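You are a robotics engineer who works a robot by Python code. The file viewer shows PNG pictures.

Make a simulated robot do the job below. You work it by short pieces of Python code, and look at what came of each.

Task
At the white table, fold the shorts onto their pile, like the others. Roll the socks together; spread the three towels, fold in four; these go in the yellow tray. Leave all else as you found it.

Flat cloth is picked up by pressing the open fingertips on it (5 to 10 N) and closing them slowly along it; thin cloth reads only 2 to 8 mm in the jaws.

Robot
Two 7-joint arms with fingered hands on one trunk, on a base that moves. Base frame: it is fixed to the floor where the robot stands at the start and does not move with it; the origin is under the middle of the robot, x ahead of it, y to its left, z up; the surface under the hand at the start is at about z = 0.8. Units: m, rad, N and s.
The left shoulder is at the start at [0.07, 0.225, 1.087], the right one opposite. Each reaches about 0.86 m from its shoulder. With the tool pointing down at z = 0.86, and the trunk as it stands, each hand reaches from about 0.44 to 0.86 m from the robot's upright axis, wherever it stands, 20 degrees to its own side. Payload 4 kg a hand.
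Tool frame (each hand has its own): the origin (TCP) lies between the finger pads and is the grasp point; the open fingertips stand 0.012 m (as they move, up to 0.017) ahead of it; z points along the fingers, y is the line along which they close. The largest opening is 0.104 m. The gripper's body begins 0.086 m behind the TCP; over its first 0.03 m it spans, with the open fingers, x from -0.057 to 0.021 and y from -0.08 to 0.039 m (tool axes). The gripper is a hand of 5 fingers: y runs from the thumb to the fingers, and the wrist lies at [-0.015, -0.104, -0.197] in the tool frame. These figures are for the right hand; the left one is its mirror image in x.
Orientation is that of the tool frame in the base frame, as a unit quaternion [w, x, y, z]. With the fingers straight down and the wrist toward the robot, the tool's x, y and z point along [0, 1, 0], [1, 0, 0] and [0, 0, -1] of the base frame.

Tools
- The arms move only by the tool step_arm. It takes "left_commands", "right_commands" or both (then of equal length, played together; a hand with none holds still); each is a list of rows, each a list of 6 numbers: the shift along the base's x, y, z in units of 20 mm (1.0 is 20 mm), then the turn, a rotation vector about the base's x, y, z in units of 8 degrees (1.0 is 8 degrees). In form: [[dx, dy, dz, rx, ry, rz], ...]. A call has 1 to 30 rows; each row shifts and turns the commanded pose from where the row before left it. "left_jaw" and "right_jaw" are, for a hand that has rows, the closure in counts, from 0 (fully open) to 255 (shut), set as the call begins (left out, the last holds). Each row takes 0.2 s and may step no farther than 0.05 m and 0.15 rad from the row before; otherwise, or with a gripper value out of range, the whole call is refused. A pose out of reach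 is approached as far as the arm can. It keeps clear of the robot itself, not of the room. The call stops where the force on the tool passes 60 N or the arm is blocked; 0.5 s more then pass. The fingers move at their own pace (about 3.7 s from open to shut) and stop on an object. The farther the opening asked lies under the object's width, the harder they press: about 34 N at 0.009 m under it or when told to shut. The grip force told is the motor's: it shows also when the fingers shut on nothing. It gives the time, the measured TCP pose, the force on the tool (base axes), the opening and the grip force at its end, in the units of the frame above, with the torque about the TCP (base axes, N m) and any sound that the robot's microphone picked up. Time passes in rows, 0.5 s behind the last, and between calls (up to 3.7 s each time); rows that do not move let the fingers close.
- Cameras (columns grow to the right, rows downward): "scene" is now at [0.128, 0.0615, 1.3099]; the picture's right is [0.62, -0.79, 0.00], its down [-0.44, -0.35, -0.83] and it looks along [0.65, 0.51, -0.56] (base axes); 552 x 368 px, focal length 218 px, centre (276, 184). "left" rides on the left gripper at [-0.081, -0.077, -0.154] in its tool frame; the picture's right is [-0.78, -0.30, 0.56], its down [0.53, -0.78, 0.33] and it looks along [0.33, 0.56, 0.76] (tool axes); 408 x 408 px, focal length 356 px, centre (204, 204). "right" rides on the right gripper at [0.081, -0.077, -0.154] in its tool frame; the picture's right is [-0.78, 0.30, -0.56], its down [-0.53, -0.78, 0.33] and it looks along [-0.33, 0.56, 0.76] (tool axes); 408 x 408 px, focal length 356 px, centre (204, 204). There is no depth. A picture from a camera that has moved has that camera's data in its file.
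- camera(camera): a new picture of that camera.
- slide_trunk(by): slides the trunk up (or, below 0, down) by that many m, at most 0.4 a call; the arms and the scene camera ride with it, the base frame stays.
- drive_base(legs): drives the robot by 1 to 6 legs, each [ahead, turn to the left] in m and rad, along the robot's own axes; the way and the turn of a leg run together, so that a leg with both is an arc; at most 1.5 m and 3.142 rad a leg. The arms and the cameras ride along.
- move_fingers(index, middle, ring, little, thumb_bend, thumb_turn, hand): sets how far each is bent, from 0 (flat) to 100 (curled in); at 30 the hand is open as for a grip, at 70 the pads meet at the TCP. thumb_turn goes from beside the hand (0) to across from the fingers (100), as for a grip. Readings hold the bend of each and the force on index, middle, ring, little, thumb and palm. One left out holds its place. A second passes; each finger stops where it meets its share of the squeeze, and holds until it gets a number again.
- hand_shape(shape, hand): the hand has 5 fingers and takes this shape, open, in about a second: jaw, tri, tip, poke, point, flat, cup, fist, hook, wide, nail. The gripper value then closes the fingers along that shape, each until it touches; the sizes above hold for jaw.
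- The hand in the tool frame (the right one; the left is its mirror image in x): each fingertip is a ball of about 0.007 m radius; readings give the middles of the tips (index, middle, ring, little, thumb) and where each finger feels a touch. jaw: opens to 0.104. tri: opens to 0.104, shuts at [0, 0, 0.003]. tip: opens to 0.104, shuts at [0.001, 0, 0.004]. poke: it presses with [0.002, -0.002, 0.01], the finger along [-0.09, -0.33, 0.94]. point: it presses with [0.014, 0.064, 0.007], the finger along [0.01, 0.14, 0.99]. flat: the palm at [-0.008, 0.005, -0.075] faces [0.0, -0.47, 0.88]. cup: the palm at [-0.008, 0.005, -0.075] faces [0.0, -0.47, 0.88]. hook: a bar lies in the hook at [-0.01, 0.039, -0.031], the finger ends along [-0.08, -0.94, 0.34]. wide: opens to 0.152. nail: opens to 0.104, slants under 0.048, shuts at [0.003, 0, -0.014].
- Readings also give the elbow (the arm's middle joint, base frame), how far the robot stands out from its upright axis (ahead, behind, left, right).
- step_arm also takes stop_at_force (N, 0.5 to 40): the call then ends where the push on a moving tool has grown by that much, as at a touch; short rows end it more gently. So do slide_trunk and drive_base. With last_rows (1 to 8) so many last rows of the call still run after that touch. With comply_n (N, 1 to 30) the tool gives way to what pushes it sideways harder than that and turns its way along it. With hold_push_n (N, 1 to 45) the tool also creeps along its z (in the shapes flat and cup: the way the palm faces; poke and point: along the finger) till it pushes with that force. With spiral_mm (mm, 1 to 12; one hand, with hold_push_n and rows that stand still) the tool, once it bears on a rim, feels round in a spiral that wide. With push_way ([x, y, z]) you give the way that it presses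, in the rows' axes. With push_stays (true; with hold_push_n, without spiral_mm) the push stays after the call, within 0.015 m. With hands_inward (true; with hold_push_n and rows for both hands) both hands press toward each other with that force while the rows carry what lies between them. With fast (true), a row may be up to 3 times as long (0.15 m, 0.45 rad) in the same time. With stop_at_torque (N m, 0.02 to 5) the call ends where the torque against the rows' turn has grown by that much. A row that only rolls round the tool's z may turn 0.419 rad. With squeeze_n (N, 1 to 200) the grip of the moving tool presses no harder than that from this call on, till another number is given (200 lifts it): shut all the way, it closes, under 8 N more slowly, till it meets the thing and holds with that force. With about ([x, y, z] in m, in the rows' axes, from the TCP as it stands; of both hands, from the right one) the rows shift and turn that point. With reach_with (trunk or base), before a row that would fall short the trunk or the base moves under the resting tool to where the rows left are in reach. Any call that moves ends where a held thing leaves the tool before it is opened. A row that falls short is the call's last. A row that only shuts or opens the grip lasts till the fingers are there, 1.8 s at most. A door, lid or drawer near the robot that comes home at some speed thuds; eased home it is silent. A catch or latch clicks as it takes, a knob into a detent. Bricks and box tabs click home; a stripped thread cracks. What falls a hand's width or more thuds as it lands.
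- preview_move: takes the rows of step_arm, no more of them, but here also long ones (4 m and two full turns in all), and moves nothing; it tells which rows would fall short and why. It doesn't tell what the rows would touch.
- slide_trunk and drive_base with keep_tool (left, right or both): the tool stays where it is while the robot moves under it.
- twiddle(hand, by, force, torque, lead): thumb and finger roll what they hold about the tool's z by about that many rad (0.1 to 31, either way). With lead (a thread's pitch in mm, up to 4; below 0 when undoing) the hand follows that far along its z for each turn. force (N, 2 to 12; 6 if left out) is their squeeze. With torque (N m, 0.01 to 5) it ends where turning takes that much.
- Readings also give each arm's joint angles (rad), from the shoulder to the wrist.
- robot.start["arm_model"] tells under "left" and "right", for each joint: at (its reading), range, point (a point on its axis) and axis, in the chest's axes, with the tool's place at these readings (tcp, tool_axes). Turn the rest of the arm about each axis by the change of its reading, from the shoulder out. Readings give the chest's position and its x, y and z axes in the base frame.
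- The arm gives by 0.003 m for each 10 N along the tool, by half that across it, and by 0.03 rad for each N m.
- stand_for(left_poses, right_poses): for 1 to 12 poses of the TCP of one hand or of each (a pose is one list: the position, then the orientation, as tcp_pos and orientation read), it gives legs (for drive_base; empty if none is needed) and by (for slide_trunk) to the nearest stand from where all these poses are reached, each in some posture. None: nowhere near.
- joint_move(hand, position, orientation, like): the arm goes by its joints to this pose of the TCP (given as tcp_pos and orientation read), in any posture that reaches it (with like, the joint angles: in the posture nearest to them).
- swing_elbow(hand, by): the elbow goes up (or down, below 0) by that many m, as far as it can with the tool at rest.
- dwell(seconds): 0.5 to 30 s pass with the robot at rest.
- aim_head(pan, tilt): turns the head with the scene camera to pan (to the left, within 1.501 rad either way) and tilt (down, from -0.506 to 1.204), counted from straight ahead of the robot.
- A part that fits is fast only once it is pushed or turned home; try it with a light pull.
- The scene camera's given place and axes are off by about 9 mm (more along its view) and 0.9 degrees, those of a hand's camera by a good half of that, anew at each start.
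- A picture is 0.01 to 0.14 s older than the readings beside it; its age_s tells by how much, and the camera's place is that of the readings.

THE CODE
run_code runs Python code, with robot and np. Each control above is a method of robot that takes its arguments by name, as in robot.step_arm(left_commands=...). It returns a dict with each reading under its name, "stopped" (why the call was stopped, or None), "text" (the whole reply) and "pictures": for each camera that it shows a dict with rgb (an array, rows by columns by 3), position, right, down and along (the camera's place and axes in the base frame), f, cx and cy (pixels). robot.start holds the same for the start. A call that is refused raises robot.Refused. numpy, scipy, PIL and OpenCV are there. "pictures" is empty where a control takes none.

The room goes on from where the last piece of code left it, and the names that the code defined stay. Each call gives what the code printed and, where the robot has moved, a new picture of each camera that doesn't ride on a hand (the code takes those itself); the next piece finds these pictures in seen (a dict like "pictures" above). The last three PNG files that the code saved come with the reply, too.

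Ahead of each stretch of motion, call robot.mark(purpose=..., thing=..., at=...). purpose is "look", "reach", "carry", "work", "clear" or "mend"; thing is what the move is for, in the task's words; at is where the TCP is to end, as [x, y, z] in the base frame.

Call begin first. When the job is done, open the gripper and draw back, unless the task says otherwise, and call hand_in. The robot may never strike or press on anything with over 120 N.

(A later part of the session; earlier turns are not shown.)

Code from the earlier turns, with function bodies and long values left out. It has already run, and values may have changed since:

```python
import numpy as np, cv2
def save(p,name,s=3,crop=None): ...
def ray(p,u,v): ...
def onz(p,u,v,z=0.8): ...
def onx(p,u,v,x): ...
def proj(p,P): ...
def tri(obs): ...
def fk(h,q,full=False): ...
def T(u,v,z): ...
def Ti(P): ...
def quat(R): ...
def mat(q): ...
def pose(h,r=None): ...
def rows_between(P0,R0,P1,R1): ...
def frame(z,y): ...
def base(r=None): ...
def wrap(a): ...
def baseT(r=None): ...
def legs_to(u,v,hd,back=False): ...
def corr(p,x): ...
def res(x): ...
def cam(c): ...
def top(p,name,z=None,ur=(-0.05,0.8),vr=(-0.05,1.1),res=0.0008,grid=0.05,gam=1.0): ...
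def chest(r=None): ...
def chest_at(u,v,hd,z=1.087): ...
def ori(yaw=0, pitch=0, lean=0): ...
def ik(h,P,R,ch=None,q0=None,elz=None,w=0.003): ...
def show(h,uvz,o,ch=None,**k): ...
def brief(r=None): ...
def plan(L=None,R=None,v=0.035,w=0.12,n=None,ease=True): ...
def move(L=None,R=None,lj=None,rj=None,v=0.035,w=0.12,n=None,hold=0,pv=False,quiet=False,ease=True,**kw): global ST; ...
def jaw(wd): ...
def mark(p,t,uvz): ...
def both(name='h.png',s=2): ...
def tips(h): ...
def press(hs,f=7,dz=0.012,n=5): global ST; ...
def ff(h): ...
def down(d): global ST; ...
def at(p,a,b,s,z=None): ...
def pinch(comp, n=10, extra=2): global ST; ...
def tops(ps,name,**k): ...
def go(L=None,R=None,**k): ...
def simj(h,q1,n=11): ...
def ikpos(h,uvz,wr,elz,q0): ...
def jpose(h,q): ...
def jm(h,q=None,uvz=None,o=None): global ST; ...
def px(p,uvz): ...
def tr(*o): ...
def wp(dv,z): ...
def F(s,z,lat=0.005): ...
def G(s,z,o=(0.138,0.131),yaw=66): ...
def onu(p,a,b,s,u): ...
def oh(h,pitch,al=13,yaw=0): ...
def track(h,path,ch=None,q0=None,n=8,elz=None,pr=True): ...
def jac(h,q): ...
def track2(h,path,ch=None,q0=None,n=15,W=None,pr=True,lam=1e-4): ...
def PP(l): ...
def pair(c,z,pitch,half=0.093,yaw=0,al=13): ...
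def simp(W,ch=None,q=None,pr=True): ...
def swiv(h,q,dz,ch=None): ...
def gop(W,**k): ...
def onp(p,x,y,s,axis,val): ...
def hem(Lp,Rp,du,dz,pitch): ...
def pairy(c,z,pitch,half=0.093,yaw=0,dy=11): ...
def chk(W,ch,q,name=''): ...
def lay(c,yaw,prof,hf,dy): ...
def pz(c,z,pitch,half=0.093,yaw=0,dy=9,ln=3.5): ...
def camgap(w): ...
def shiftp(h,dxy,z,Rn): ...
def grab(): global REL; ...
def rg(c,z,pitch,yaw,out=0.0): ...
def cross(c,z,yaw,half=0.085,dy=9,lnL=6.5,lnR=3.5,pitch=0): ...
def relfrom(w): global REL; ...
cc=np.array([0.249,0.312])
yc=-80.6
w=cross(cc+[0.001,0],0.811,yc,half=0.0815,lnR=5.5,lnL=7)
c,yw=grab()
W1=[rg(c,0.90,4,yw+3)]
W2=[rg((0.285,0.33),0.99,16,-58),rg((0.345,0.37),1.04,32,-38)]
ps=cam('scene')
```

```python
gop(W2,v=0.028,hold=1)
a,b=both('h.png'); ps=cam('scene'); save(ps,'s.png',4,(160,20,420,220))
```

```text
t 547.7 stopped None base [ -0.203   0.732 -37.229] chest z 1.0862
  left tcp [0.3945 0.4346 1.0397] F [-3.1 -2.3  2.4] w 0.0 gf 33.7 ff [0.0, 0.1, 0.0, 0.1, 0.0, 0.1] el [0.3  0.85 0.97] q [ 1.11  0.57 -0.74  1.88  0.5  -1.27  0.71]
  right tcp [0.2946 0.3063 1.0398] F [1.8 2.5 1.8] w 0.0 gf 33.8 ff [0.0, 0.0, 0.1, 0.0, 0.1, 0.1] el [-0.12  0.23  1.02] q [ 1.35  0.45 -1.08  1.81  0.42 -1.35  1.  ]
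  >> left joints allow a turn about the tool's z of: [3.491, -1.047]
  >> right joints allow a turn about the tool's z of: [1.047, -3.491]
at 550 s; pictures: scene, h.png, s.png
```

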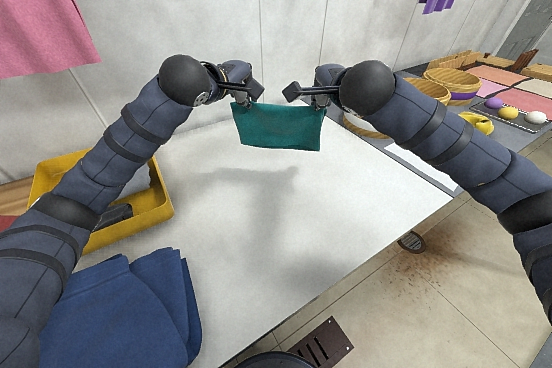

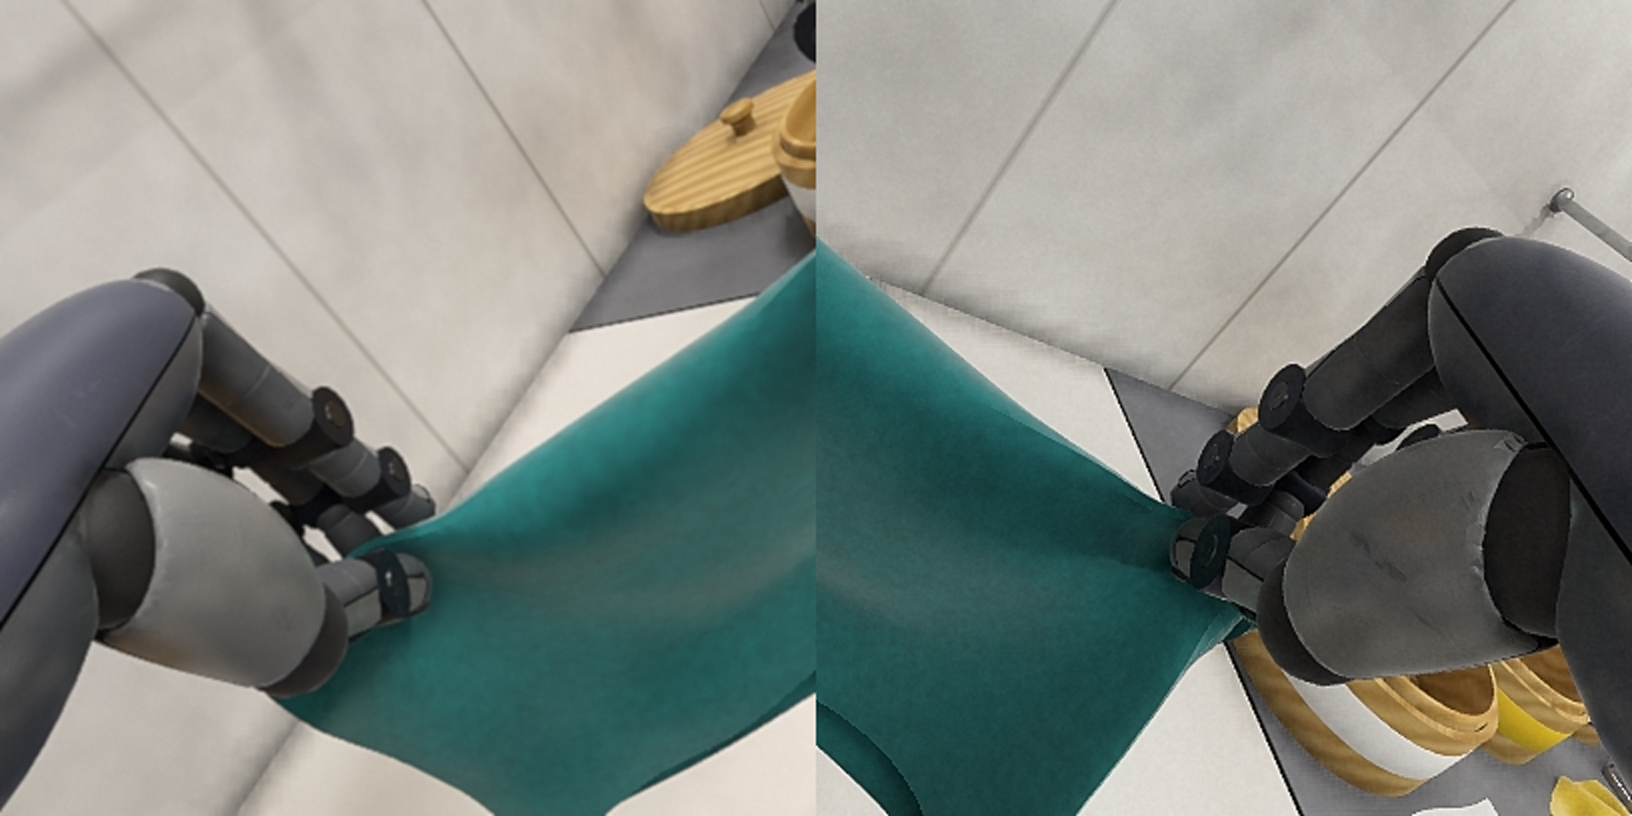

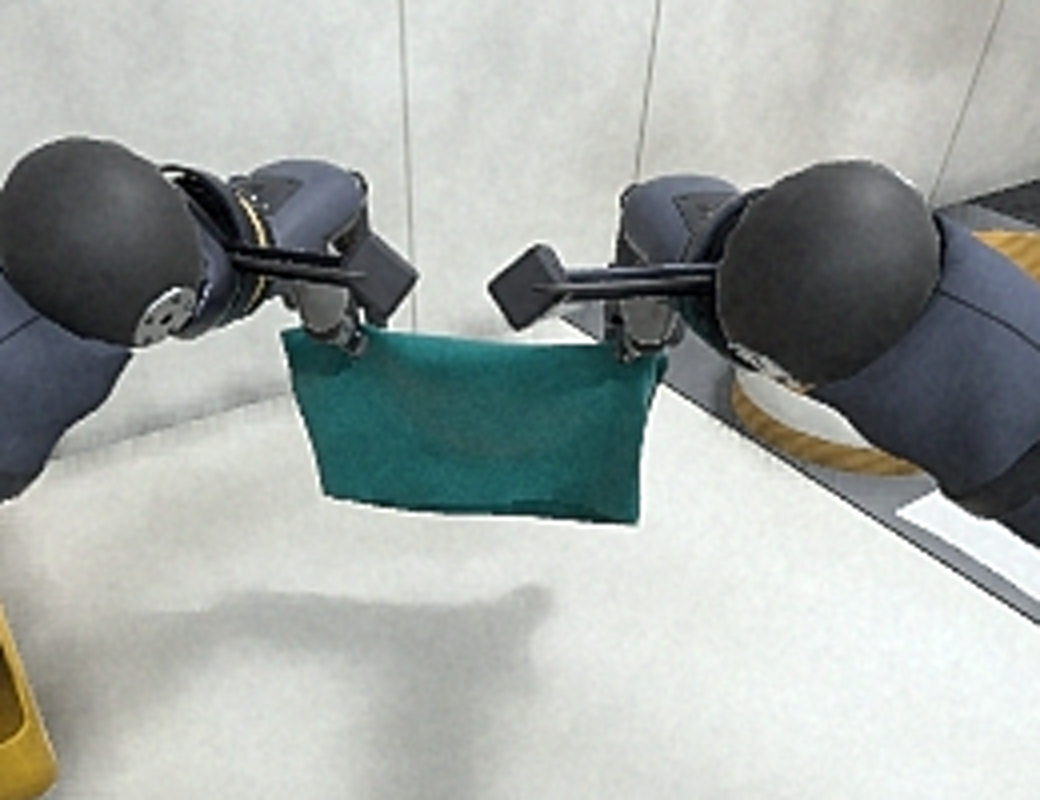

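```python
mark('carry','teal towel',(0.51,0.85,0.87))
hd=baseT()[2]; print(hd)
ST=robot.drive_base(legs=[[0.0,float(np.radians(6-hd))]]); brief()
a,b=both('h.png'); ps=cam('scene'); save(ps,'s.png',4,(140,20,400,260))
tops([ps,a,b],'t.png',z=0.835,ur=(0.3,0.78),vr=(0.65,1.05),res=0.0008)
```

```text
-37.229
t 552.4 stopped None base [-0.203  0.729  6.373] chest z 1.0861
  left tcp [0.4338 0.9307 1.0399] F [ 0.5 -3.4  1.4] w 0.0 gf 33.8 ff [0.1, 0.1, 0.0, 0.0, 0.1, 0.0] el [0.08 1.16 0.97] q [ 1.11  0.57 -0.74  1.88  0.5  -1.28  0.71]
  right tcp [0.4503 0.7694 1.0395] F [-0.6  3.9 -0.8] w 0.0 gf 33.9 ff [0.0, 0.0, 0.0, 0.1, 0.0, 0.0] el [0.2  0.42 1.02] q [ 1.34  0.45 -1.08  1.82  0.42 -1.35  1.  ]
at 554 s; pictures: scene, h.png, s.png, t.png
```

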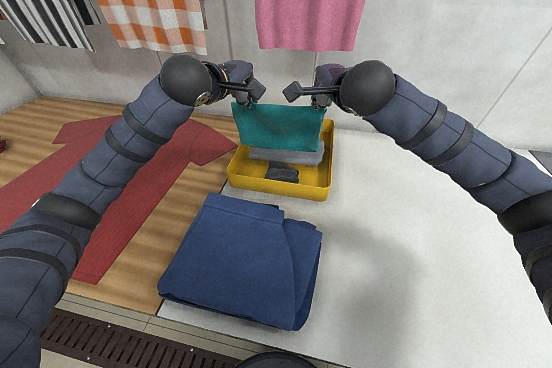

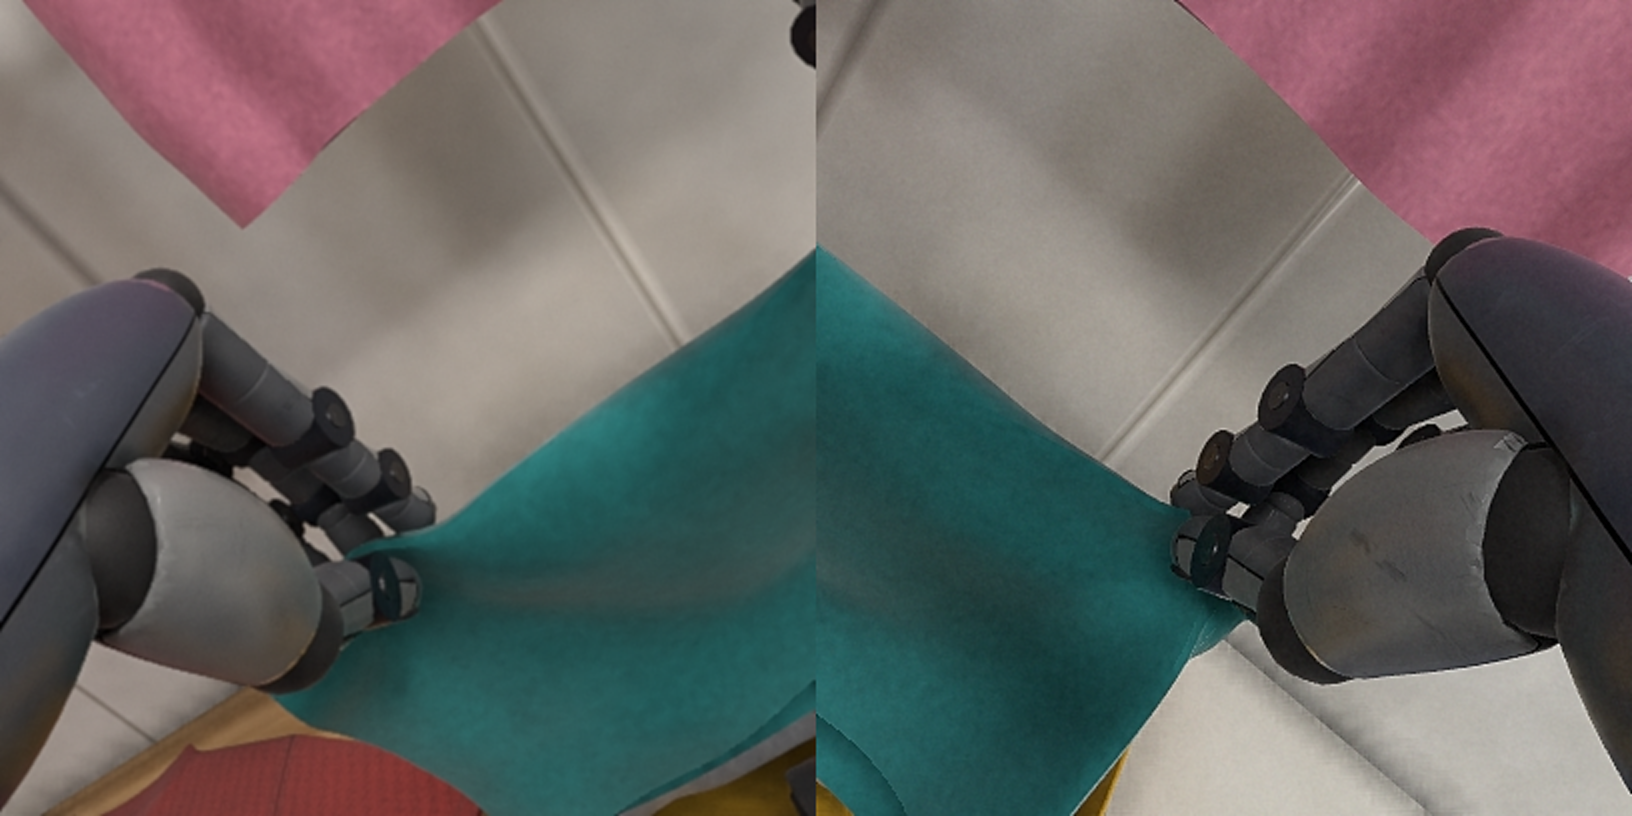

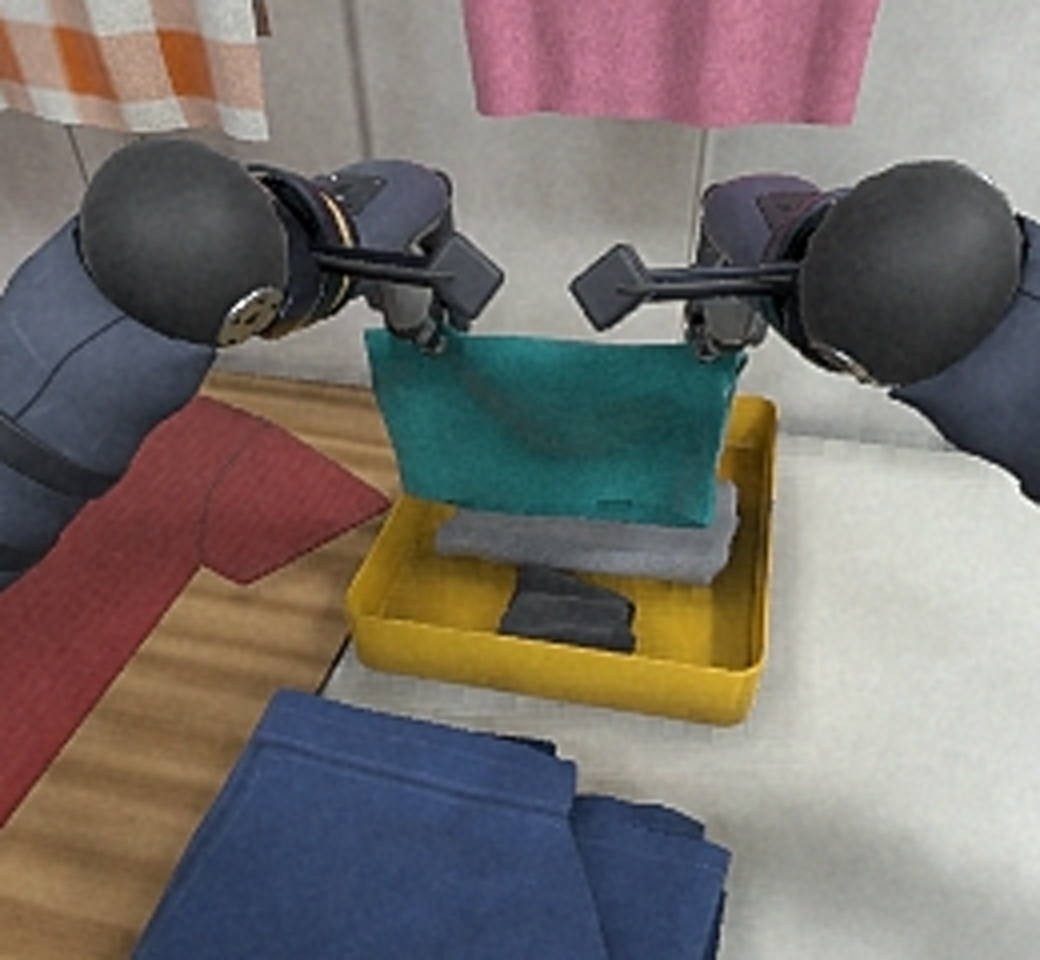

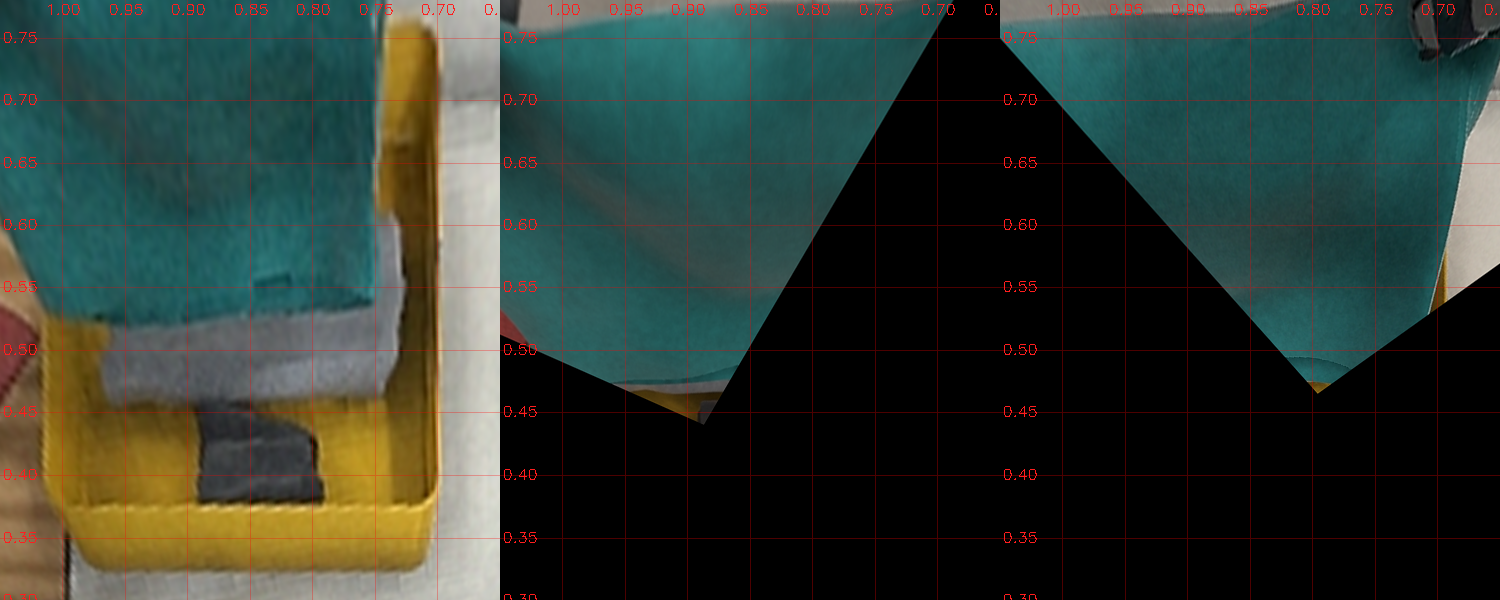

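```python
for x,y in [(415,497),(560,517),(712,525),(367,331),(745,356)]:
    print(onp(ps,x+140*4,y+20*4,4,0,0.445))
vs=0.840
WC=[rg((0.55,vs+0.003),1.015,40,1),rg((0.643,vs),0.990,46,0)]
WD=[rg((u,vs),z,p,0) for u,z,p in [(0.627,0.970,46),(0.592,0.938,45),(0.545,0.897,43),(0.514,0.873,42)]]
WO=[rg((0.513,vs),0.877,42,0)]
WB=[rg((u,vs),z,p,0) for u,z,p in [(0.484,0.893,39),(0.465,0.935,36)]]
q=simp(WC+WD+WO+WB)
```

```text
[0.445 0.97  0.897]
[0.445 0.859 0.896]
[0.445 0.75  0.906]
[0.445 0.989 1.024]
[0.445 0.748 1.033]
left [0.55 0.92 1.01] q [ 1.14  0.43 -0.8   1.43  0.45 -0.81  0.53] err 0.000 el [0.11 1.12 0.97] wr [0.35 0.97 1.1 ] minel 0.97
left [0.64 0.92 0.99] q [ 1.25  0.23 -0.88  0.87  0.52 -0.38  0.36] err 0.000 el [0.14 1.06 1.  ] wr [0.44 0.98 1.05] minel 0.97
left [0.63 0.92 0.97] q [ 1.17  0.26 -0.83  0.98  0.42 -0.41  0.42] err 0.000 el [0.13 1.07 0.97] wr [0.42 0.98 1.03] minel 0.97
left [0.59 0.92 0.94] q [ 1.02  0.32 -0.78  1.19  0.31 -0.49  0.49] err 0.000 el [0.11 1.09 0.93] wr [0.39 0.98 1.01] minel 0.93
left [0.54 0.92 0.9 ] q [ 0.86  0.39 -0.74  1.4   0.22 -0.56  0.55] err 0.000 el [0.07 1.1  0.89] wr [0.34 0.98 0.97] minel 0.89
left [0.51 0.92 0.87] q [ 0.76  0.43 -0.71  1.52  0.17 -0.6   0.58] err 0.000 el [0.04 1.11 0.87] wr [0.31 0.98 0.95] minel 0.87
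left [0.51 0.92 0.88] q [ 0.76  0.43 -0.71  1.53  0.18 -0.61  0.58] err 0.000 el [0.04 1.12 0.88] wr [0.31 0.98 0.96] minel 0.87
left [0.48 0.92 0.89] q [ 0.76  0.49 -0.71  1.67  0.24 -0.75  0.59] err 0.000 el [0.04 1.13 0.88] wr [0.29 0.98 0.98] minel 0.87
left [0.46 0.92 0.94] q [ 0.84  0.52 -0.7   1.77  0.35 -0.92  0.58] err 0.000 el [0.05 1.14 0.9 ] wr [0.27 0.98 1.03] minel 0.87
right [0.55 0.76 1.01] q [ 1.3   0.38 -1.12  1.48  0.19 -1.06  1.03] err 0.000 el [0.21 0.45 1.01] wr [0.35 0.71 1.1 ] minel 1.01
right [0.64 0.76 0.99] q [ 1.31  0.23 -1.14  1.03  0.   -0.71  1.1 ] err 0.000 el [0.21 0.5  1.01] wr [0.43 0.71 1.05] minel 1.01
right [0.63 0.76 0.97] q [ 1.25  0.26 -1.14  1.12 -0.05 -0.75  1.14] err 0.000 el [0.21 0.49 0.99] wr [0.42 0.71 1.03] minel 0.99
right [0.59 0.76 0.94] q [ 1.16  0.32 -1.14  1.29 -0.11 -0.84  1.19] err 0.000 el [0.19 0.47 0.97] wr [0.39 0.71 1.01] minel 0.97
right [0.54 0.76 0.9 ] q [ 1.06  0.38 -1.16  1.47 -0.16 -0.95  1.23] err 0.000 el [0.18 0.45 0.94] wr [0.34 0.71 0.97] minel 0.94
right [0.51 0.76 0.87] q [ 0.99  0.41 -1.17  1.57 -0.21 -1.01  1.26] err 0.000 el [0.17 0.44 0.92] wr [0.31 0.71 0.95] minel 0.92
right [0.51 0.76 0.88] q [ 1.    0.41 -1.17  1.58 -0.2  -1.02  1.25] err 0.000 el [0.17 0.43 0.93] wr [0.31 0.71 0.96] minel 0.92
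right [0.48 0.76 0.89] q [ 1.01  0.44 -1.16  1.71 -0.1  -1.14  1.2 ] err 0.000 el [0.17 0.43 0.93] wr [0.29 0.71 0.98] minel 0.92
right [0.47 0.76 0.94] q [ 1.08  0.45 -1.12  1.8   0.05 -1.27  1.13] err 0.000 el [0.18 0.42 0.95] wr [0.27 0.71 1.03] minel 0.92
at 554 s; pictures: none, as the robot has not moved
```

```python
Lp=(0.588,0.947-0.027,1.113); Rp=(0.571,0.705+0.027,1.125)
WH=[hem(Lp,Rp,-0.105,-0.085,66),hem(Lp,Rp,-0.05,-0.028,94),hem(Lp,Rp,0.005,0.016,108),hem(Lp,Rp,0.003,0.062,108),hem(Lp,Rp,0.004,0.025,108)]
vm=0.826
WP=[pair((0.51,vm),1.178,95,.0955),pair((0.39,vm),1.26,72,.097),pair((0.26,vm),1.37,50,.097)]
q0={h:np.array(ST[h+'_joint angles']) for h in ('left','right')}
for dl,dr in [(0.19,0.11)]:
    qq={'left':swiv('left',q0['left'],dl),'right':swiv('right',q0['right'],dr)}
    chk(WC+WD[1:]+WB+WH+WP,chest(),qq,str((dl,dr)))
```

```text
-- (0.19, 0.11)
left [0.55 0.92 1.01] q [ 1.73  0.58 -1.77  1.43  0.44 -0.55  1.36] err 0.000 el [0.1  1.16 1.13] wr [0.35 0.97 1.1 ] minel 1.13
left [0.64 0.92 0.99] q [ 1.56  0.32 -1.68  0.87  0.24 -0.24  1.39] err 0.000 el [0.15 1.09 1.08] wr [0.44 0.97 1.05] minel 1.08
left [0.59 0.92 0.94] q [ 1.41  0.48 -1.55  1.19  0.03 -0.41  1.46] err 0.000 el [0.12 1.13 1.04] wr [0.39 0.97 1.01] minel 1.04
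left [0.54 0.92 0.9 ] q [ 1.32  0.58 -1.52  1.4  -0.05 -0.52  1.49] err 0.000 el [0.1  1.16 1.01] wr [0.34 0.97 0.97] minel 1.01
left [0.51 0.92 0.87] q [ 1.25  0.64 -1.51  1.52 -0.11 -0.58  1.52] err 0.000 el [0.08 1.18 1.  ] wr [0.31 0.97 0.95] minel 1.00
left [0.48 0.92 0.89] q [ 1.34  0.71 -1.56  1.67  0.05 -0.66  1.45] err 0.000 el [0.07 1.19 1.02] wr [0.29 0.97 0.98] minel 1.00
left [0.46 0.92 0.94] q [ 1.48  0.76 -1.6   1.77  0.28 -0.73  1.36] err 0.000 el [0.06 1.21 1.06] wr [0.27 0.97 1.03] minel 1.00
left [0.48 0.92 1.03] q [ 1.16  0.74 -1.25  1.77 -0.56 -0.68  1.82] err 0.000 el [0.05 1.2  0.99] wr [0.27 0.98 1.01] minel 0.99
left [0.54 0.92 1.08] q [ 1.1   0.5  -1.15  1.31 -1.6  -0.73  2.57] err 0.000 el [0.09 1.14 0.96] wr [0.36 0.98 0.97] minel 0.95
left [0.59 0.92 1.13] q [ 1.29  0.22 -1.29  0.67 -1.91 -1.03  3.03] err 0.000 el [0.15 1.05 1.  ] wr [0.45 0.98 0.97] minel 0.95
left [0.59 0.92 1.18] q [ 1.35  0.26 -1.26  0.76 -1.88 -0.93  2.98] err 0.000 el [0.15 1.07 1.02] wr [0.44 0.98 1.02] minel 0.95
left [0.59 0.92 1.14] q [ 1.3   0.23 -1.28  0.7  -1.91 -1.01  3.01] err 0.000 el [0.15 1.06 1.  ] wr [0.44 0.98 0.98] minel 0.95
left [0.51 0.92 1.18] q [ 1.16  0.56 -1.03  1.51 -1.34 -0.59  2.28] err 0.000 el [0.09 1.16 0.98] wr [0.33 0.98 1.06] minel 0.95
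left [0.39 0.92 1.26] q [ 1.63  0.88 -1.19  2.06  0.1  -0.86  1.46] err 0.000 el [0.03 1.23 1.11] wr [0.18 0.98 1.22] minel 0.95
left [0.26 0.92 1.37] q [ 2.18  0.86 -1.09  1.97  1.13 -1.3   1.08] err 0.000 el [-0.01  1.22  1.22] wr [0.05 0.98 1.41] minel 0.95
right [0.55 0.76 1.01] q [ 1.64  0.44 -1.63  1.48  0.34 -0.97  1.42] err 0.000 el [0.21 0.43 1.11] wr [0.35 0.71 1.1 ] minel 1.11
right [0.64 0.76 0.99] q [ 1.55  0.27 -1.64  1.03  0.14 -0.69  1.49] err 0.000 el [0.22 0.49 1.08] wr [0.43 0.71 1.05] minel 1.08
right [0.59 0.76 0.94] q [ 1.46  0.37 -1.65  1.29  0.01 -0.86  1.59] err 0.000 el [0.21 0.45 1.05] wr [0.39 0.71 1.01] minel 1.05
right [0.54 0.76 0.9 ] q [ 1.4   0.43 -1.67  1.47 -0.04 -0.98  1.64] err 0.000 el [0.21 0.44 1.03] wr [0.34 0.71 0.97] minel 1.03
right [0.51 0.76 0.87] q [ 1.35  0.46 -1.68  1.57 -0.08 -1.06  1.67] err 0.000 el [0.2  0.43 1.02] wr [0.31 0.71 0.95] minel 1.02
right [0.48 0.76 0.89] q [ 1.4   0.49 -1.67  1.71  0.03 -1.15  1.61] err 0.000 el [0.2  0.41 1.03] wr [0.29 0.71 0.98] minel 1.02
right [0.47 0.76 0.94] q [ 1.48  0.52 -1.62  1.8   0.2  -1.22  1.53] err 0.000 el [0.2  0.41 1.06] wr [0.27 0.71 1.03] minel 1.02
right [0.47 0.73 1.04] q [ 1.43  0.64 -1.6   1.93 -0.42 -1.26  1.82] err 0.000 el [0.18 0.37 1.05] wr [0.25 0.67 1.02] minel 1.02
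right [0.52 0.73 1.1 ] q [ 1.4   0.53 -1.66  1.54 -1.02 -1.22  2.15] err 0.000 el [0.2  0.4  1.04] wr [0.34 0.67 0.98] minel 1.02
right [0.58 0.73 1.14] q [ 1.45  0.36 -1.69  1.08 -1.28 -1.24  2.46] err 0.000 el [0.21 0.46 1.05] wr [0.43 0.67 0.98] minel 1.02
right [0.57 0.73 1.19] q [ 1.51  0.38 -1.66  1.14 -1.23 -1.17  2.41] err 0.000 el [0.21 0.45 1.07] wr [0.43 0.67 1.03] minel 1.02
right [0.57 0.73 1.15] q [ 1.46  0.37 -1.68  1.1  -1.27 -1.22  2.45] err 0.000 el [0.21 0.46 1.05] wr [0.43 0.67 0.99] minel 1.02
right [0.51 0.73 1.18] q [ 1.52  0.57 -1.6   1.64 -0.89 -1.15  2.03] err 0.000 el [0.2  0.39 1.07] wr [0.33 0.67 1.06] minel 1.02
right [0.39 0.73 1.26] q [ 1.82  0.65 -1.39  2.11  0.03 -1.38  1.52] err 0.000 el [0.18 0.37 1.16] wr [0.18 0.67 1.22] minel 1.02
right [0.26 0.73 1.37] q [ 2.21  0.49 -1.05  1.96  0.88 -1.77  1.31] err 0.000 el [0.14 0.41 1.27] wr [0.05 0.67 1.41] minel 1.02
at 554 s; pictures: none, as the robot has not moved
```

```python
import io,contextlib
def simq(W,ch,q):
    return {h:np.array(track2(h,PP([w[h] for w in W]),ch,q[h],pr=False)) for h in ('left','right')}
for dl,dr in [(0.22,0.09),(0.26,0.07),(0.30,0.05)]:
    qq={'left':swiv('left',q0['left'],dl),'right':swiv('right',q0['right'],dr)}
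    o=simq(WC+WD[1:]+WB+WH+WP,chest(),qq)
    print(dl,dr,qq['left'].round(2),qq['right'].round(2))
    for h in o: print('  ',h,'min',o[h].min(0).round(2),'max',o[h].max(0).round(2),'at hem',o[h][9].round(2))
print(robot.start['arm_model']['left'] if False else [j['range'] for j in robot.start['arm_model']['left']['joints']] if 'joints' in robot.start['arm_model']['left'] else robot.start['arm_model']['left'])
```

```text
0.22 0.09 [ 2.04  0.74 -1.97  1.88  0.66 -0.82  1.47] [ 1.68  0.54 -1.5   1.82  0.57 -1.19  1.29]
   left min [ 1.21  0.23 -1.92  0.67 -1.77 -1.22  1.12] max [ 2.31  0.9  -1.24  2.06  1.17 -0.24  3.01] at hem [ 1.34  0.23 -1.43  0.67 -1.77 -1.07  3.01]
   right min [ 1.29  0.28 -1.6   1.03 -1.35 -1.83  1.26] max [ 2.14  0.64 -0.96  2.11  0.82 -0.7   2.45] at hem [ 1.4   0.36 -1.6   1.08 -1.35 -1.19  2.45]
0.26 0.07 [ 2.2   0.68 -2.19  1.88  0.64 -0.73  1.64] [ 1.61  0.53 -1.41  1.82  0.54 -1.23  1.23]
   left min [ 1.33  0.23 -2.08  0.67 -1.61 -1.13  1.16] max [ 2.48  0.92 -1.46  2.06  1.22 -0.23  3.01] at hem [ 1.4   0.23 -1.61  0.67 -1.61 -1.13  3.01]
   right min [ 1.23  0.27 -1.51  1.03 -1.42 -1.88  1.2 ] max [ 2.08  0.63 -0.88  2.11  0.75 -0.7   2.44] at hem [ 1.35  0.36 -1.51  1.08 -1.42 -1.15  2.44]
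0.3 0.05 [ 2.35  0.57 -2.39  1.88  0.58 -0.64  1.86] [ 1.52  0.52 -1.31  1.82  0.51 -1.27  1.16]
   left min [ 1.45  0.22 -2.24  0.67 -1.44 -1.19  1.21] max [ 2.68  0.92 -1.7   2.06  1.28 -0.23  3.01] at hem [ 1.45  0.22 -1.79  0.67 -1.44 -1.19  3.01]
   right min [ 1.15  0.27 -1.4   1.03 -1.5  -1.94  1.13] max [ 2.01  0.61 -0.8   2.11  0.67 -0.7   2.43] at hem [ 1.3   0.35 -1.4   1.08 -1.5  -1.09  2.43]
{'at': [-0.16616, 2.55918, 0.73339, 0.60161, 2.20208, -1.8881, -0.14451], 'range': [[-1.15192, 2.96706], [-0.40143, 2.56563], [-2.56563, 2.56563], [0.03491, 2.51327], [-2.86234, 2.86234], [-2.00713, 2.00713], [-3.00197, 3.00197]], 'point': [[0.0698, 0.1548, 0.0001], [0.0698, 0.2248, 0.0001], [0.0835, 0.2793, 0.0817], [0.1313, 0.3951, 0.2767], [0.1756, 0.4242, 0.363], [0.2942, 0.453, 0.5348], [0.3273, 0.453, 0.4909]], 'axis': [[0.0, -1.0, -0.0002], [0.9862, 0.0, -0.1653], [-0.138, -0.5499, -0.8237], [0.5926, 0.6205, -0.5136], [-0.5629, -0.137, -0.8151], [0.1153, -0.9895, 0.0867], [-0.6019, -0.0002, 0.7986]], 'slides': [False, False, False, False, False, False, False], 'tcp': [0.3987, 0.4381, 0.3376], 'tool_axes': [[-0.0002, 1.0, 0.0], [1.0, 0.0002, 0.0001], [0.0001, 0.0, -1.0]]}
at 554 s; pictures: none, as the robot has not moved
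```

```python
b=baseT()
ch=chest_at(b[0]+0.025*np.cos(np.radians(b[2])),b[1]+0.025*np.sin(np.radians(b[2])),b[2],1.086)
for dl,dr in [(0.0,0.0),(0.16,0.0),(0.2,0.08)]:
    qq={'left':swiv('left',q0['left'],dl) if dl else q0['left'],'right':swiv('right',q0['right'],dr) if dr else q0['right']}
    chk([WC[1],WD[-1],WB[-1]]+WH+WP,ch,qq,str((dl,dr)))
```

```text
68] err 0.000 el [0.08 0.99 0.83] wr [0.36 0.98 0.97] minel 0.83
left [0.59 0.92 1.13] q [ 0.93 -0.11  0.04  0.92 -0.43  0.73  0.45] err 0.000 el [0.14 0.96 0.91] wr [0.45 0.98 0.97] minel 0.83
left [0.59 0.92 1.18] q [ 0.97 -0.1   0.01  0.99 -0.44  0.62  0.5 ] err 0.000 el [0.15 0.96 0.92] wr [0.44 0.98 1.02] minel 0.83
left [0.59 0.92 1.14] q [ 0.93 -0.11  0.03  0.94 -0.43  0.71  0.46] err 0.000 el [0.14 0.96 0.91] wr [0.44 0.98 0.98] minel 0.83
left [0.51 0.92 1.18] q [ 0.75  0.16 -0.27  1.64 -0.43 -0.02  0.79] err 0.000 el [0.1  1.04 0.86] wr [0.33 0.98 1.06] minel 0.83
left [0.39 0.92 1.26] q [ 1.12  0.6  -0.5   2.15  0.24 -1.01  0.82] err 0.000 el [0.1  1.17 0.98] wr [0.18 0.98 1.22] minel 0.83
left [0.26 0.92 1.37] q [ 1.78  0.54 -0.43  2.03  0.88 -1.79  0.84] err 0.000 el [0.12 1.15 1.16] wr [0.05 0.98 1.41] minel 0.83
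right [0.64 0.76 0.99] q [ 1.28  0.28 -1.14  1.18 -0.01 -0.81  1.11] err 0.000 el [0.23 0.48 1.  ] wr [0.43 0.71 1.05] minel 1.00
right [0.51 0.76 0.87] q [ 0.97  0.43 -1.19  1.67 -0.22 -1.09  1.27] err 0.000 el [0.19 0.43 0.92] wr [0.31 0.71 0.95] minel 0.92
right [0.47 0.76 0.94] q [ 1.07  0.45 -1.13  1.89  0.03 -1.34  1.14] err 0.000 el [0.2  0.42 0.95] wr [0.27 0.71 1.03] minel 0.92
right [0.47 0.73 1.04] q [ 0.98  0.56 -1.1   2.02 -0.53 -1.15  1.42] err 0.000 el [0.18 0.38 0.93] wr [0.25 0.67 1.02] minel 0.92
right [0.52 0.73 1.1 ] q [ 1.01  0.49 -1.12  1.65 -1.25 -0.93  1.91] err 0.000 el [0.19 0.41 0.93] wr [0.34 0.67 0.98] minel 0.92
right [0.58 0.73 1.14] q [ 1.16  0.37 -1.19  1.23 -1.62 -0.99  2.33] err 0.000 el [0.22 0.45 0.97] wr [0.43 0.67 0.98] minel 0.92
right [0.57 0.73 1.19] q [ 1.22  0.38 -1.15  1.28 -1.55 -0.91  2.25] err 0.000 el [0.22 0.44 0.99] wr [0.43 0.67 1.03] minel 0.92
right [0.57 0.73 1.15] q [ 1.17  0.38 -1.18  1.25 -1.6  -0.97  2.31] err 0.000 el [0.22 0.44 0.97] wr [0.43 0.67 0.99] minel 0.92
right [0.51 0.73 1.18] q [ 1.11  0.5  -1.05  1.74 -1.05 -0.88  1.71] err 0.000 el [0.2  0.41 0.96] wr [0.33 0.67 1.06] minel 0.92
right [0.39 0.73 1.26] q [ 1.41  0.47 -0.9   2.18 -0.09 -1.46  1.08] err 0.000 el [0.23 0.42 1.05] wr [0.18 0.67 1.22] minel 0.92
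right [0.26 0.73 1.37] q [ 1.91  0.16 -0.6   1.99  0.47 -2.13  0.95] err 0.000 el [0.22 0.51 1.21] wr [0.05 0.67 1.41] minel 0.92
-- (0.16, 0.0)
left [0.64 0.92 0.99] q [ 1.5   0.43 -1.55  1.08  0.23 -0.36  1.3 ] err 0.000 el [0.16 1.12 1.07] wr [0.44 0.98 1.05] minel 1.07
left [0.51 0.92 0.87] q [ 1.18  0.71 -1.44  1.64 -0.11 -0.63  1.46] err 0.000 el [0.09 1.19 0.99] wr [0.31 0.98 0.95] minel 0.99
left [0.46 0.92 0.94] q [ 1.39  0.82 -1.51  1.88  0.26 -0.79  1.31] err 0.000 el [0.08 1.22 1.04] wr [0.27 0.98 1.03] minel 0.99
left [0.48 0.92 1.03] q [ 1.09  0.79 -1.2   1.88 -0.54 -0.71  1.76] err 0.000 el [0.06 1.21 0.98] wr [0.27 0.98 1.01] minel 0.98
left [0.54 0.92 1.08] q [ 1.02  0.56 -1.08  1.45 -1.57 -0.71  2.48] err 0.000 el [0.1  1.15 0.94] wr [0.36 0.98 0.97] minel 0.94
left [0.59 0.92 1.13] q [ 1.22  0.34 -1.21  0.92 -1.91 -0.97  2.9 ] err 0.000 el [0.15 1.09 0.98] wr [0.45 0.98 0.97] minel 0.94
left [0.59 0.92 1.18] q [ 1.27  0.36 -1.17  0.99 -1.86 -0.88  2.85] err 0.000 el [0.16 1.1  1.  ] wr [0.44 0.98 1.02] minel 0.94
left [0.59 0.92 1.14] q [ 1.23  0.35 -1.2   0.95 -1.9  -0.95  2.88] err 0.000 el [0.15 1.09 0.99] wr [0.44 0.98 0.98] minel 0.94
left [0.51 0.92 1.18] q [ 1.09  0.61 -0.96  1.64 -1.27 -0.58  2.17] err 0.000 el [0.1  1.17 0.97] wr [0.33 0.98 1.06] minel 0.94
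left [0.39 0.92 1.26] q [ 1.58  0.92 -1.11  2.15  0.14 -0.91  1.41] err 0.000 el [0.05 1.24 1.1 ] wr [0.18 0.98 1.22] minel 0.94
left [0.26 0.92 1.37] q [ 2.15  0.87 -0.98  2.03  1.15 -1.39  1.08] err 0.000 el [0.02 1.22 1.22] wr [0.05 0.98 1.41] minel 0.94
right [0.64 0.76 0.99] q [ 1.28  0.28 -1.14  1.18 -0.01 -0.81  1.11] err 0.000 el [0.23 0.48 1.  ] wr [0.43 0.71 1.05] minel 1.00
right [0.51 0.76 0.87] q [ 0.97  0.43 -1.19  1.67 -0.22 -1.09  1.27] err 0.000 el [0.19 0.43 0.92] wr [0.31 0.71 0.95] minel 0.92
right [0.47 0.76 0.94] q [ 1.07  0.45 -1.13  1.89  0.03 -1.34  1.14] err 0.000 el [0.2  0.42 0.95] wr [0.27 0.71 1.03] minel 0.92
right [0.47 0.73 1.04] q [ 0.98  0.56 -1.1   2.02 -0.53 -1.15  1.42] err 0.000 el [0.18 0.38 0.93] wr [0.25 0.67 1.02] minel 0.92
right [0.52 0.73 1.1 ] q [ 1.01  0.49 -1.12  1.65 -1.25 -0.93  1.91] err 0.000 el [0.19 0.41 0.93] wr [0.34 0.67 0.98] minel 0.92
right [0.58 0.73 1.14] q [ 1.16  0.37 -1.19  1.23 -1.62 -0.99  2.33] err 0.000 el [0.22 0.45 0.97] wr [0.43 0.67 0.98] minel 0.92
right [0.57 0.73 1.19] q [ 1.22  0.38 -1.15  1.28 -1.55 -0.91  2.25] err 0.000 el [0.22 0.44 0.99] wr [0.43 0.67 1.03] minel 0.92
right [0.57 0.73 1.15] q [ 1.17  0.38 -1.18  1.25 -1.6  -0.97  2.31] err 0.000 el [0.22 0.44 0.97] wr [0.43 0.67 0.99] minel 0.92
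right [0.51 0.73 1.18] q [ 1.11  0.5  -1.05  1.74 -1.05 -0.88  1.71] err 0.000 el [0.2  0.41 0.96] wr [0.33 0.67 1.06] minel 0.92
right [0.39 0.73 1.26] q [ 1.41  0.47 -0.9   2.18 -0.09 -1.46  1.08] err 0.000 el [0.23 0.42 1.05] wr [0.18 0.67 1.22] minel 0.92
right [0.26 0.73 1.37] q [ 1.91  0.16 -0.6   1.99  0.47 -2.13  0.95] err 0.000 el [0.22 0.51 1.21] wr [0.05 0.67 1.41] minel 0.92
-- (0.2, 0.08)
left [0.64 0.92 0.99] q [ 1.58  0.43 -1.71  1.08  0.14 -0.34  1.52] err 0.000 el [0.16 1.11 1.09] wr [0.44 0.98 1.05] minel 1.09
left [0.51 0.92 0.87] q [ 1.32  0.71 -1.63  1.64 -0.16 -0.65  1.64] err 0.000 el [0.1  1.19 1.02] wr [0.31 0.98 0.95] minel 1.02
left [0.46 0.92 0.94] q [ 1.55  0.82 -1.71  1.88  0.23 -0.76  1.47] err 0.000 el [0.08 1.22 1.08] wr [0.27 0.98 1.03] minel 1.02
left [0.48 0.92 1.03] q [ 1.26  0.83 -1.42  1.88 -0.57 -0.78  1.92] err 0.000 el [0.07 1.22 1.02] wr [0.27 0.98 1.01] minel 1.02
left [0.54 0.92 1.08] q [ 1.18  0.61 -1.34  1.45 -1.42 -0.86  2.49] err 0.000 el [0.11 1.16 0.98] wr [0.36 0.98 0.97] minel 0.98
left [0.59 0.92 1.13] q [ 1.3   0.36 -1.4   0.92 -1.72 -1.05  2.87] err 0.000 el [0.16 1.09 1.01] wr [0.45 0.98 0.97] minel 0.98
left [0.59 0.92 1.18] q [ 1.36  0.39 -1.37  0.99 -1.68 -0.97  2.82] err 0.000 el [0.16 1.1  1.02] wr [0.44 0.98 1.02] minel 0.98
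left [0.59 0.92 1.14] q [ 1.31  0.37 -1.4   0.95 -1.72 -1.03  2.86] err 0.000 el [0.16 1.1  1.01] wr [0.44 0.98 0.98] minel 0.98
left [0.51 0.92 1.18] q [ 1.28  0.69 -1.25  1.64 -1.19 -0.76  2.27] err 0.000 el [0.1  1.18 1.02] wr [0.33 0.98 1.06] minel 0.98
left [0.39 0.92 1.26] q [ 1.75  0.96 -1.31  2.15  0.1  -0.9   1.55] err 0.000 el [0.04 1.24 1.13] wr [0.18 0.98 1.22] minel 0.98
left [0.26 0.92 1.37] q [ 2.31  0.93 -1.18  2.03  1.21 -1.28  1.13] err 0.000 el [-0.01  1.23  1.24] wr [0.05 0.98 1.41] minel 0.98
right [0.64 0.76 0.99] q [ 1.47  0.32 -1.5   1.18  0.09 -0.8   1.4 ] err 0.000 el [0.24 0.47 1.06] wr [0.43 0.71 1.05] minel 1.06
right [0.51 0.76 0.87] q [ 1.25  0.48 -1.56  1.67 -0.12 -1.13  1.57] err 0.000 el [0.22 0.42 0.99] wr [0.31 0.71 0.95] minel 0.99
right [0.47 0.76 0.94] q [ 1.37  0.52 -1.49  1.89  0.15 -1.31  1.44] err 0.000 el [0.22 0.4  1.03] wr [0.27 0.71 1.03] minel 0.99
right [0.47 0.73 1.04] q [ 1.31  0.64 -1.49  2.02 -0.45 -1.29  1.71] err 0.000 el [0.2  0.37 1.02] wr [0.25 0.67 1.02] minel 0.99
right [0.52 0.73 1.1 ] q [ 1.31  0.55 -1.54  1.65 -1.06 -1.2   2.04] err 0.000 el [0.21 0.39 1.01] wr [0.34 0.67 0.98] minel 0.99
right [0.58 0.73 1.14] q [ 1.38  0.41 -1.57  1.23 -1.34 -1.2   2.35] err 0.000 el [0.23 0.44 1.03] wr [0.43 0.67 0.98] minel 0.99
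right [0.57 0.73 1.19] q [ 1.44  0.43 -1.54  1.28 -1.28 -1.14  2.3 ] err 0.000 el [0.23 0.43 1.05] wr [0.43 0.67 1.03] minel 0.99
right [0.57 0.73 1.15] q [ 1.39  0.42 -1.57  1.25 -1.32 -1.19  2.34] err 0.000 el [0.23 0.44 1.03] wr [0.43 0.67 0.99] minel 0.99
right [0.51 0.73 1.18] q [ 1.43  0.58 -1.47  1.74 -0.91 -1.14  1.91] err 0.000 el [0.22 0.38 1.05] wr [0.33 0.67 1.06] minel 0.99
right [0.39 0.73 1.26] q [ 1.72  0.61 -1.24  2.18  0.02 -1.47  1.4 ] err 0.000 el [0.21 0.37 1.13] wr [0.18 0.67 1.22] minel 0.99
right [0.26 0.73 1.37] q [ 2.12  0.38 -0.88  1.99  0.8  -1.94  1.24] err 0.000 el [0.19 0.44 1.26] wr [0.05 0.67 1.41] minel 0.99
at 554 s; pictures: none, as the robot has not moved
```

```python
ST=robot.drive_base(legs=[[0.022,0]]); 
ST=robot.swing_elbow(hand='left',by=0.18); ST=robot.swing_elbow(hand='right',by=0.09); brief()
vs=0.840
WC=[rg((0.55,vs+0.003),1.02,40,1),rg((0.643,vs),0.995,46,0)]
simp(WC+WD)
gop(WC,v=0.028,hold=1)
a,b=both('h.png'); ps=cam('scene'); save(ps,'s.png',5,(180,30,380,220))
```

```text
t 560.1 stopped None base [-0.184  0.736  6.659] chest z 1.0866
  left tcp [0.4544 0.9307 1.0404] F [-0.3 -2.9  2. ] w 0.0 gf 33.9 ff [0.1, 0.0, 0.0, 0.1, 0.0, 0.1] el [0.08 1.21 1.15] q [ 1.84  0.78 -1.7   1.88  0.66 -0.92  1.31]
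  right tcp [0.4709 0.7705 1.0397] F [-0.6  4.2  2.7] w 0.0 gf 33.7 ff [0.0, 0.0, 0.0, 0.0, 0.1, 0.0] el [0.22 0.4  1.11] q [ 1.66  0.54 -1.47  1.82  0.56 -1.2   1.28]
left [0.55 0.92 1.02] q [ 1.69  0.63 -1.7   1.53  0.44 -0.62  1.31] err 0.000 el [0.11 1.18 1.12] wr [0.35 0.97 1.11] minel 1.12
left [0.64 0.92 1.  ] q [ 1.54  0.39 -1.62  1.03  0.23 -0.34  1.35] err 0.000 el [0.16 1.11 1.08] wr [0.44 0.98 1.06] minel 1.08
left [0.63 0.92 0.97] q [ 1.47  0.44 -1.55  1.12  0.12 -0.39  1.39] err 0.000 el [0.15 1.13 1.05] wr [0.42 0.98 1.03] minel 1.05
left [0.59 0.92 0.94] q [ 1.38  0.53 -1.51  1.31  0.02 -0.48  1.43] err 0.000 el [0.13 1.15 1.03] wr [0.39 0.98 1.01] minel 1.03
left [0.54 0.92 0.9 ] q [ 1.29  0.63 -1.5   1.5  -0.06 -0.57  1.47] err 0.000 el [0.11 1.17 1.01] wr [0.34 0.98 0.97] minel 1.01
left [0.51 0.92 0.87] q [ 1.22  0.68 -1.49  1.61 -0.11 -0.63  1.5 ] err 0.000 el [0.09 1.19 1.  ] wr [0.31 0.98 0.95] minel 1.00
right [0.55 0.76 1.02] q [ 1.57  0.47 -1.52  1.57  0.31 -1.06  1.35] err 0.000 el [0.23 0.42 1.09] wr [0.35 0.71 1.11] minel 1.09
right [0.64 0.76 1.  ] q [ 1.5   0.33 -1.53  1.16  0.11 -0.77  1.41] err 0.000 el [0.24 0.47 1.07] wr [0.43 0.71 1.06] minel 1.07
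right [0.63 0.76 0.97] q [ 1.45  0.36 -1.53  1.24  0.04 -0.82  1.46] err 0.000 el [0.23 0.46 1.05] wr [0.42 0.71 1.03] minel 1.05
right [0.59 0.76 0.94] q [ 1.39  0.41 -1.54  1.39 -0.02 -0.92  1.51] err 0.000 el [0.23 0.44 1.03] wr [0.39 0.71 1.01] minel 1.03
right [0.54 0.76 0.9 ] q [ 1.32  0.46 -1.57  1.56 -0.08 -1.04  1.56] err 0.000 el [0.22 0.43 1.01] wr [0.34 0.71 0.97] minel 1.01
right [0.51 0.76 0.87] q [ 1.27  0.49 -1.58  1.66 -0.12 -1.11  1.59] err 0.000 el [0.21 0.42 1.  ] wr [0.31 0.71 0.95] minel 1.00
t 563.4 stopped None base [-0.184  0.736  6.659] chest z 1.0856
  left tcp [0.6429 0.9205 0.9946] F [-0.3 -2.   2.1] w 0.0 gf 33.5 ff [0.0, 0.0, 0.0, 0.0, 0.0, 0.0] el [0.16 1.11 1.07] q [ 1.54  0.39 -1.6   1.03  0.24 -0.34  1.33]
  right tcp [0.643  0.7591 0.9947] F [1.9 2.8 1.8] w 0.0 gf 34.0 ff [0.0, 0.1, 0.0, 0.0, 0.1, 0.0] el [0.24 0.47 1.06] q [ 1.5   0.33 -1.54  1.16  0.12 -0.77  1.42]
  >> left joints allow a turn about the tool's z of: [0.873, -1.745]
  >> right joints allow a turn about the tool's z of: [1.396, -1.571]
at 565 s; pictures: scene, h.png, s.png
```

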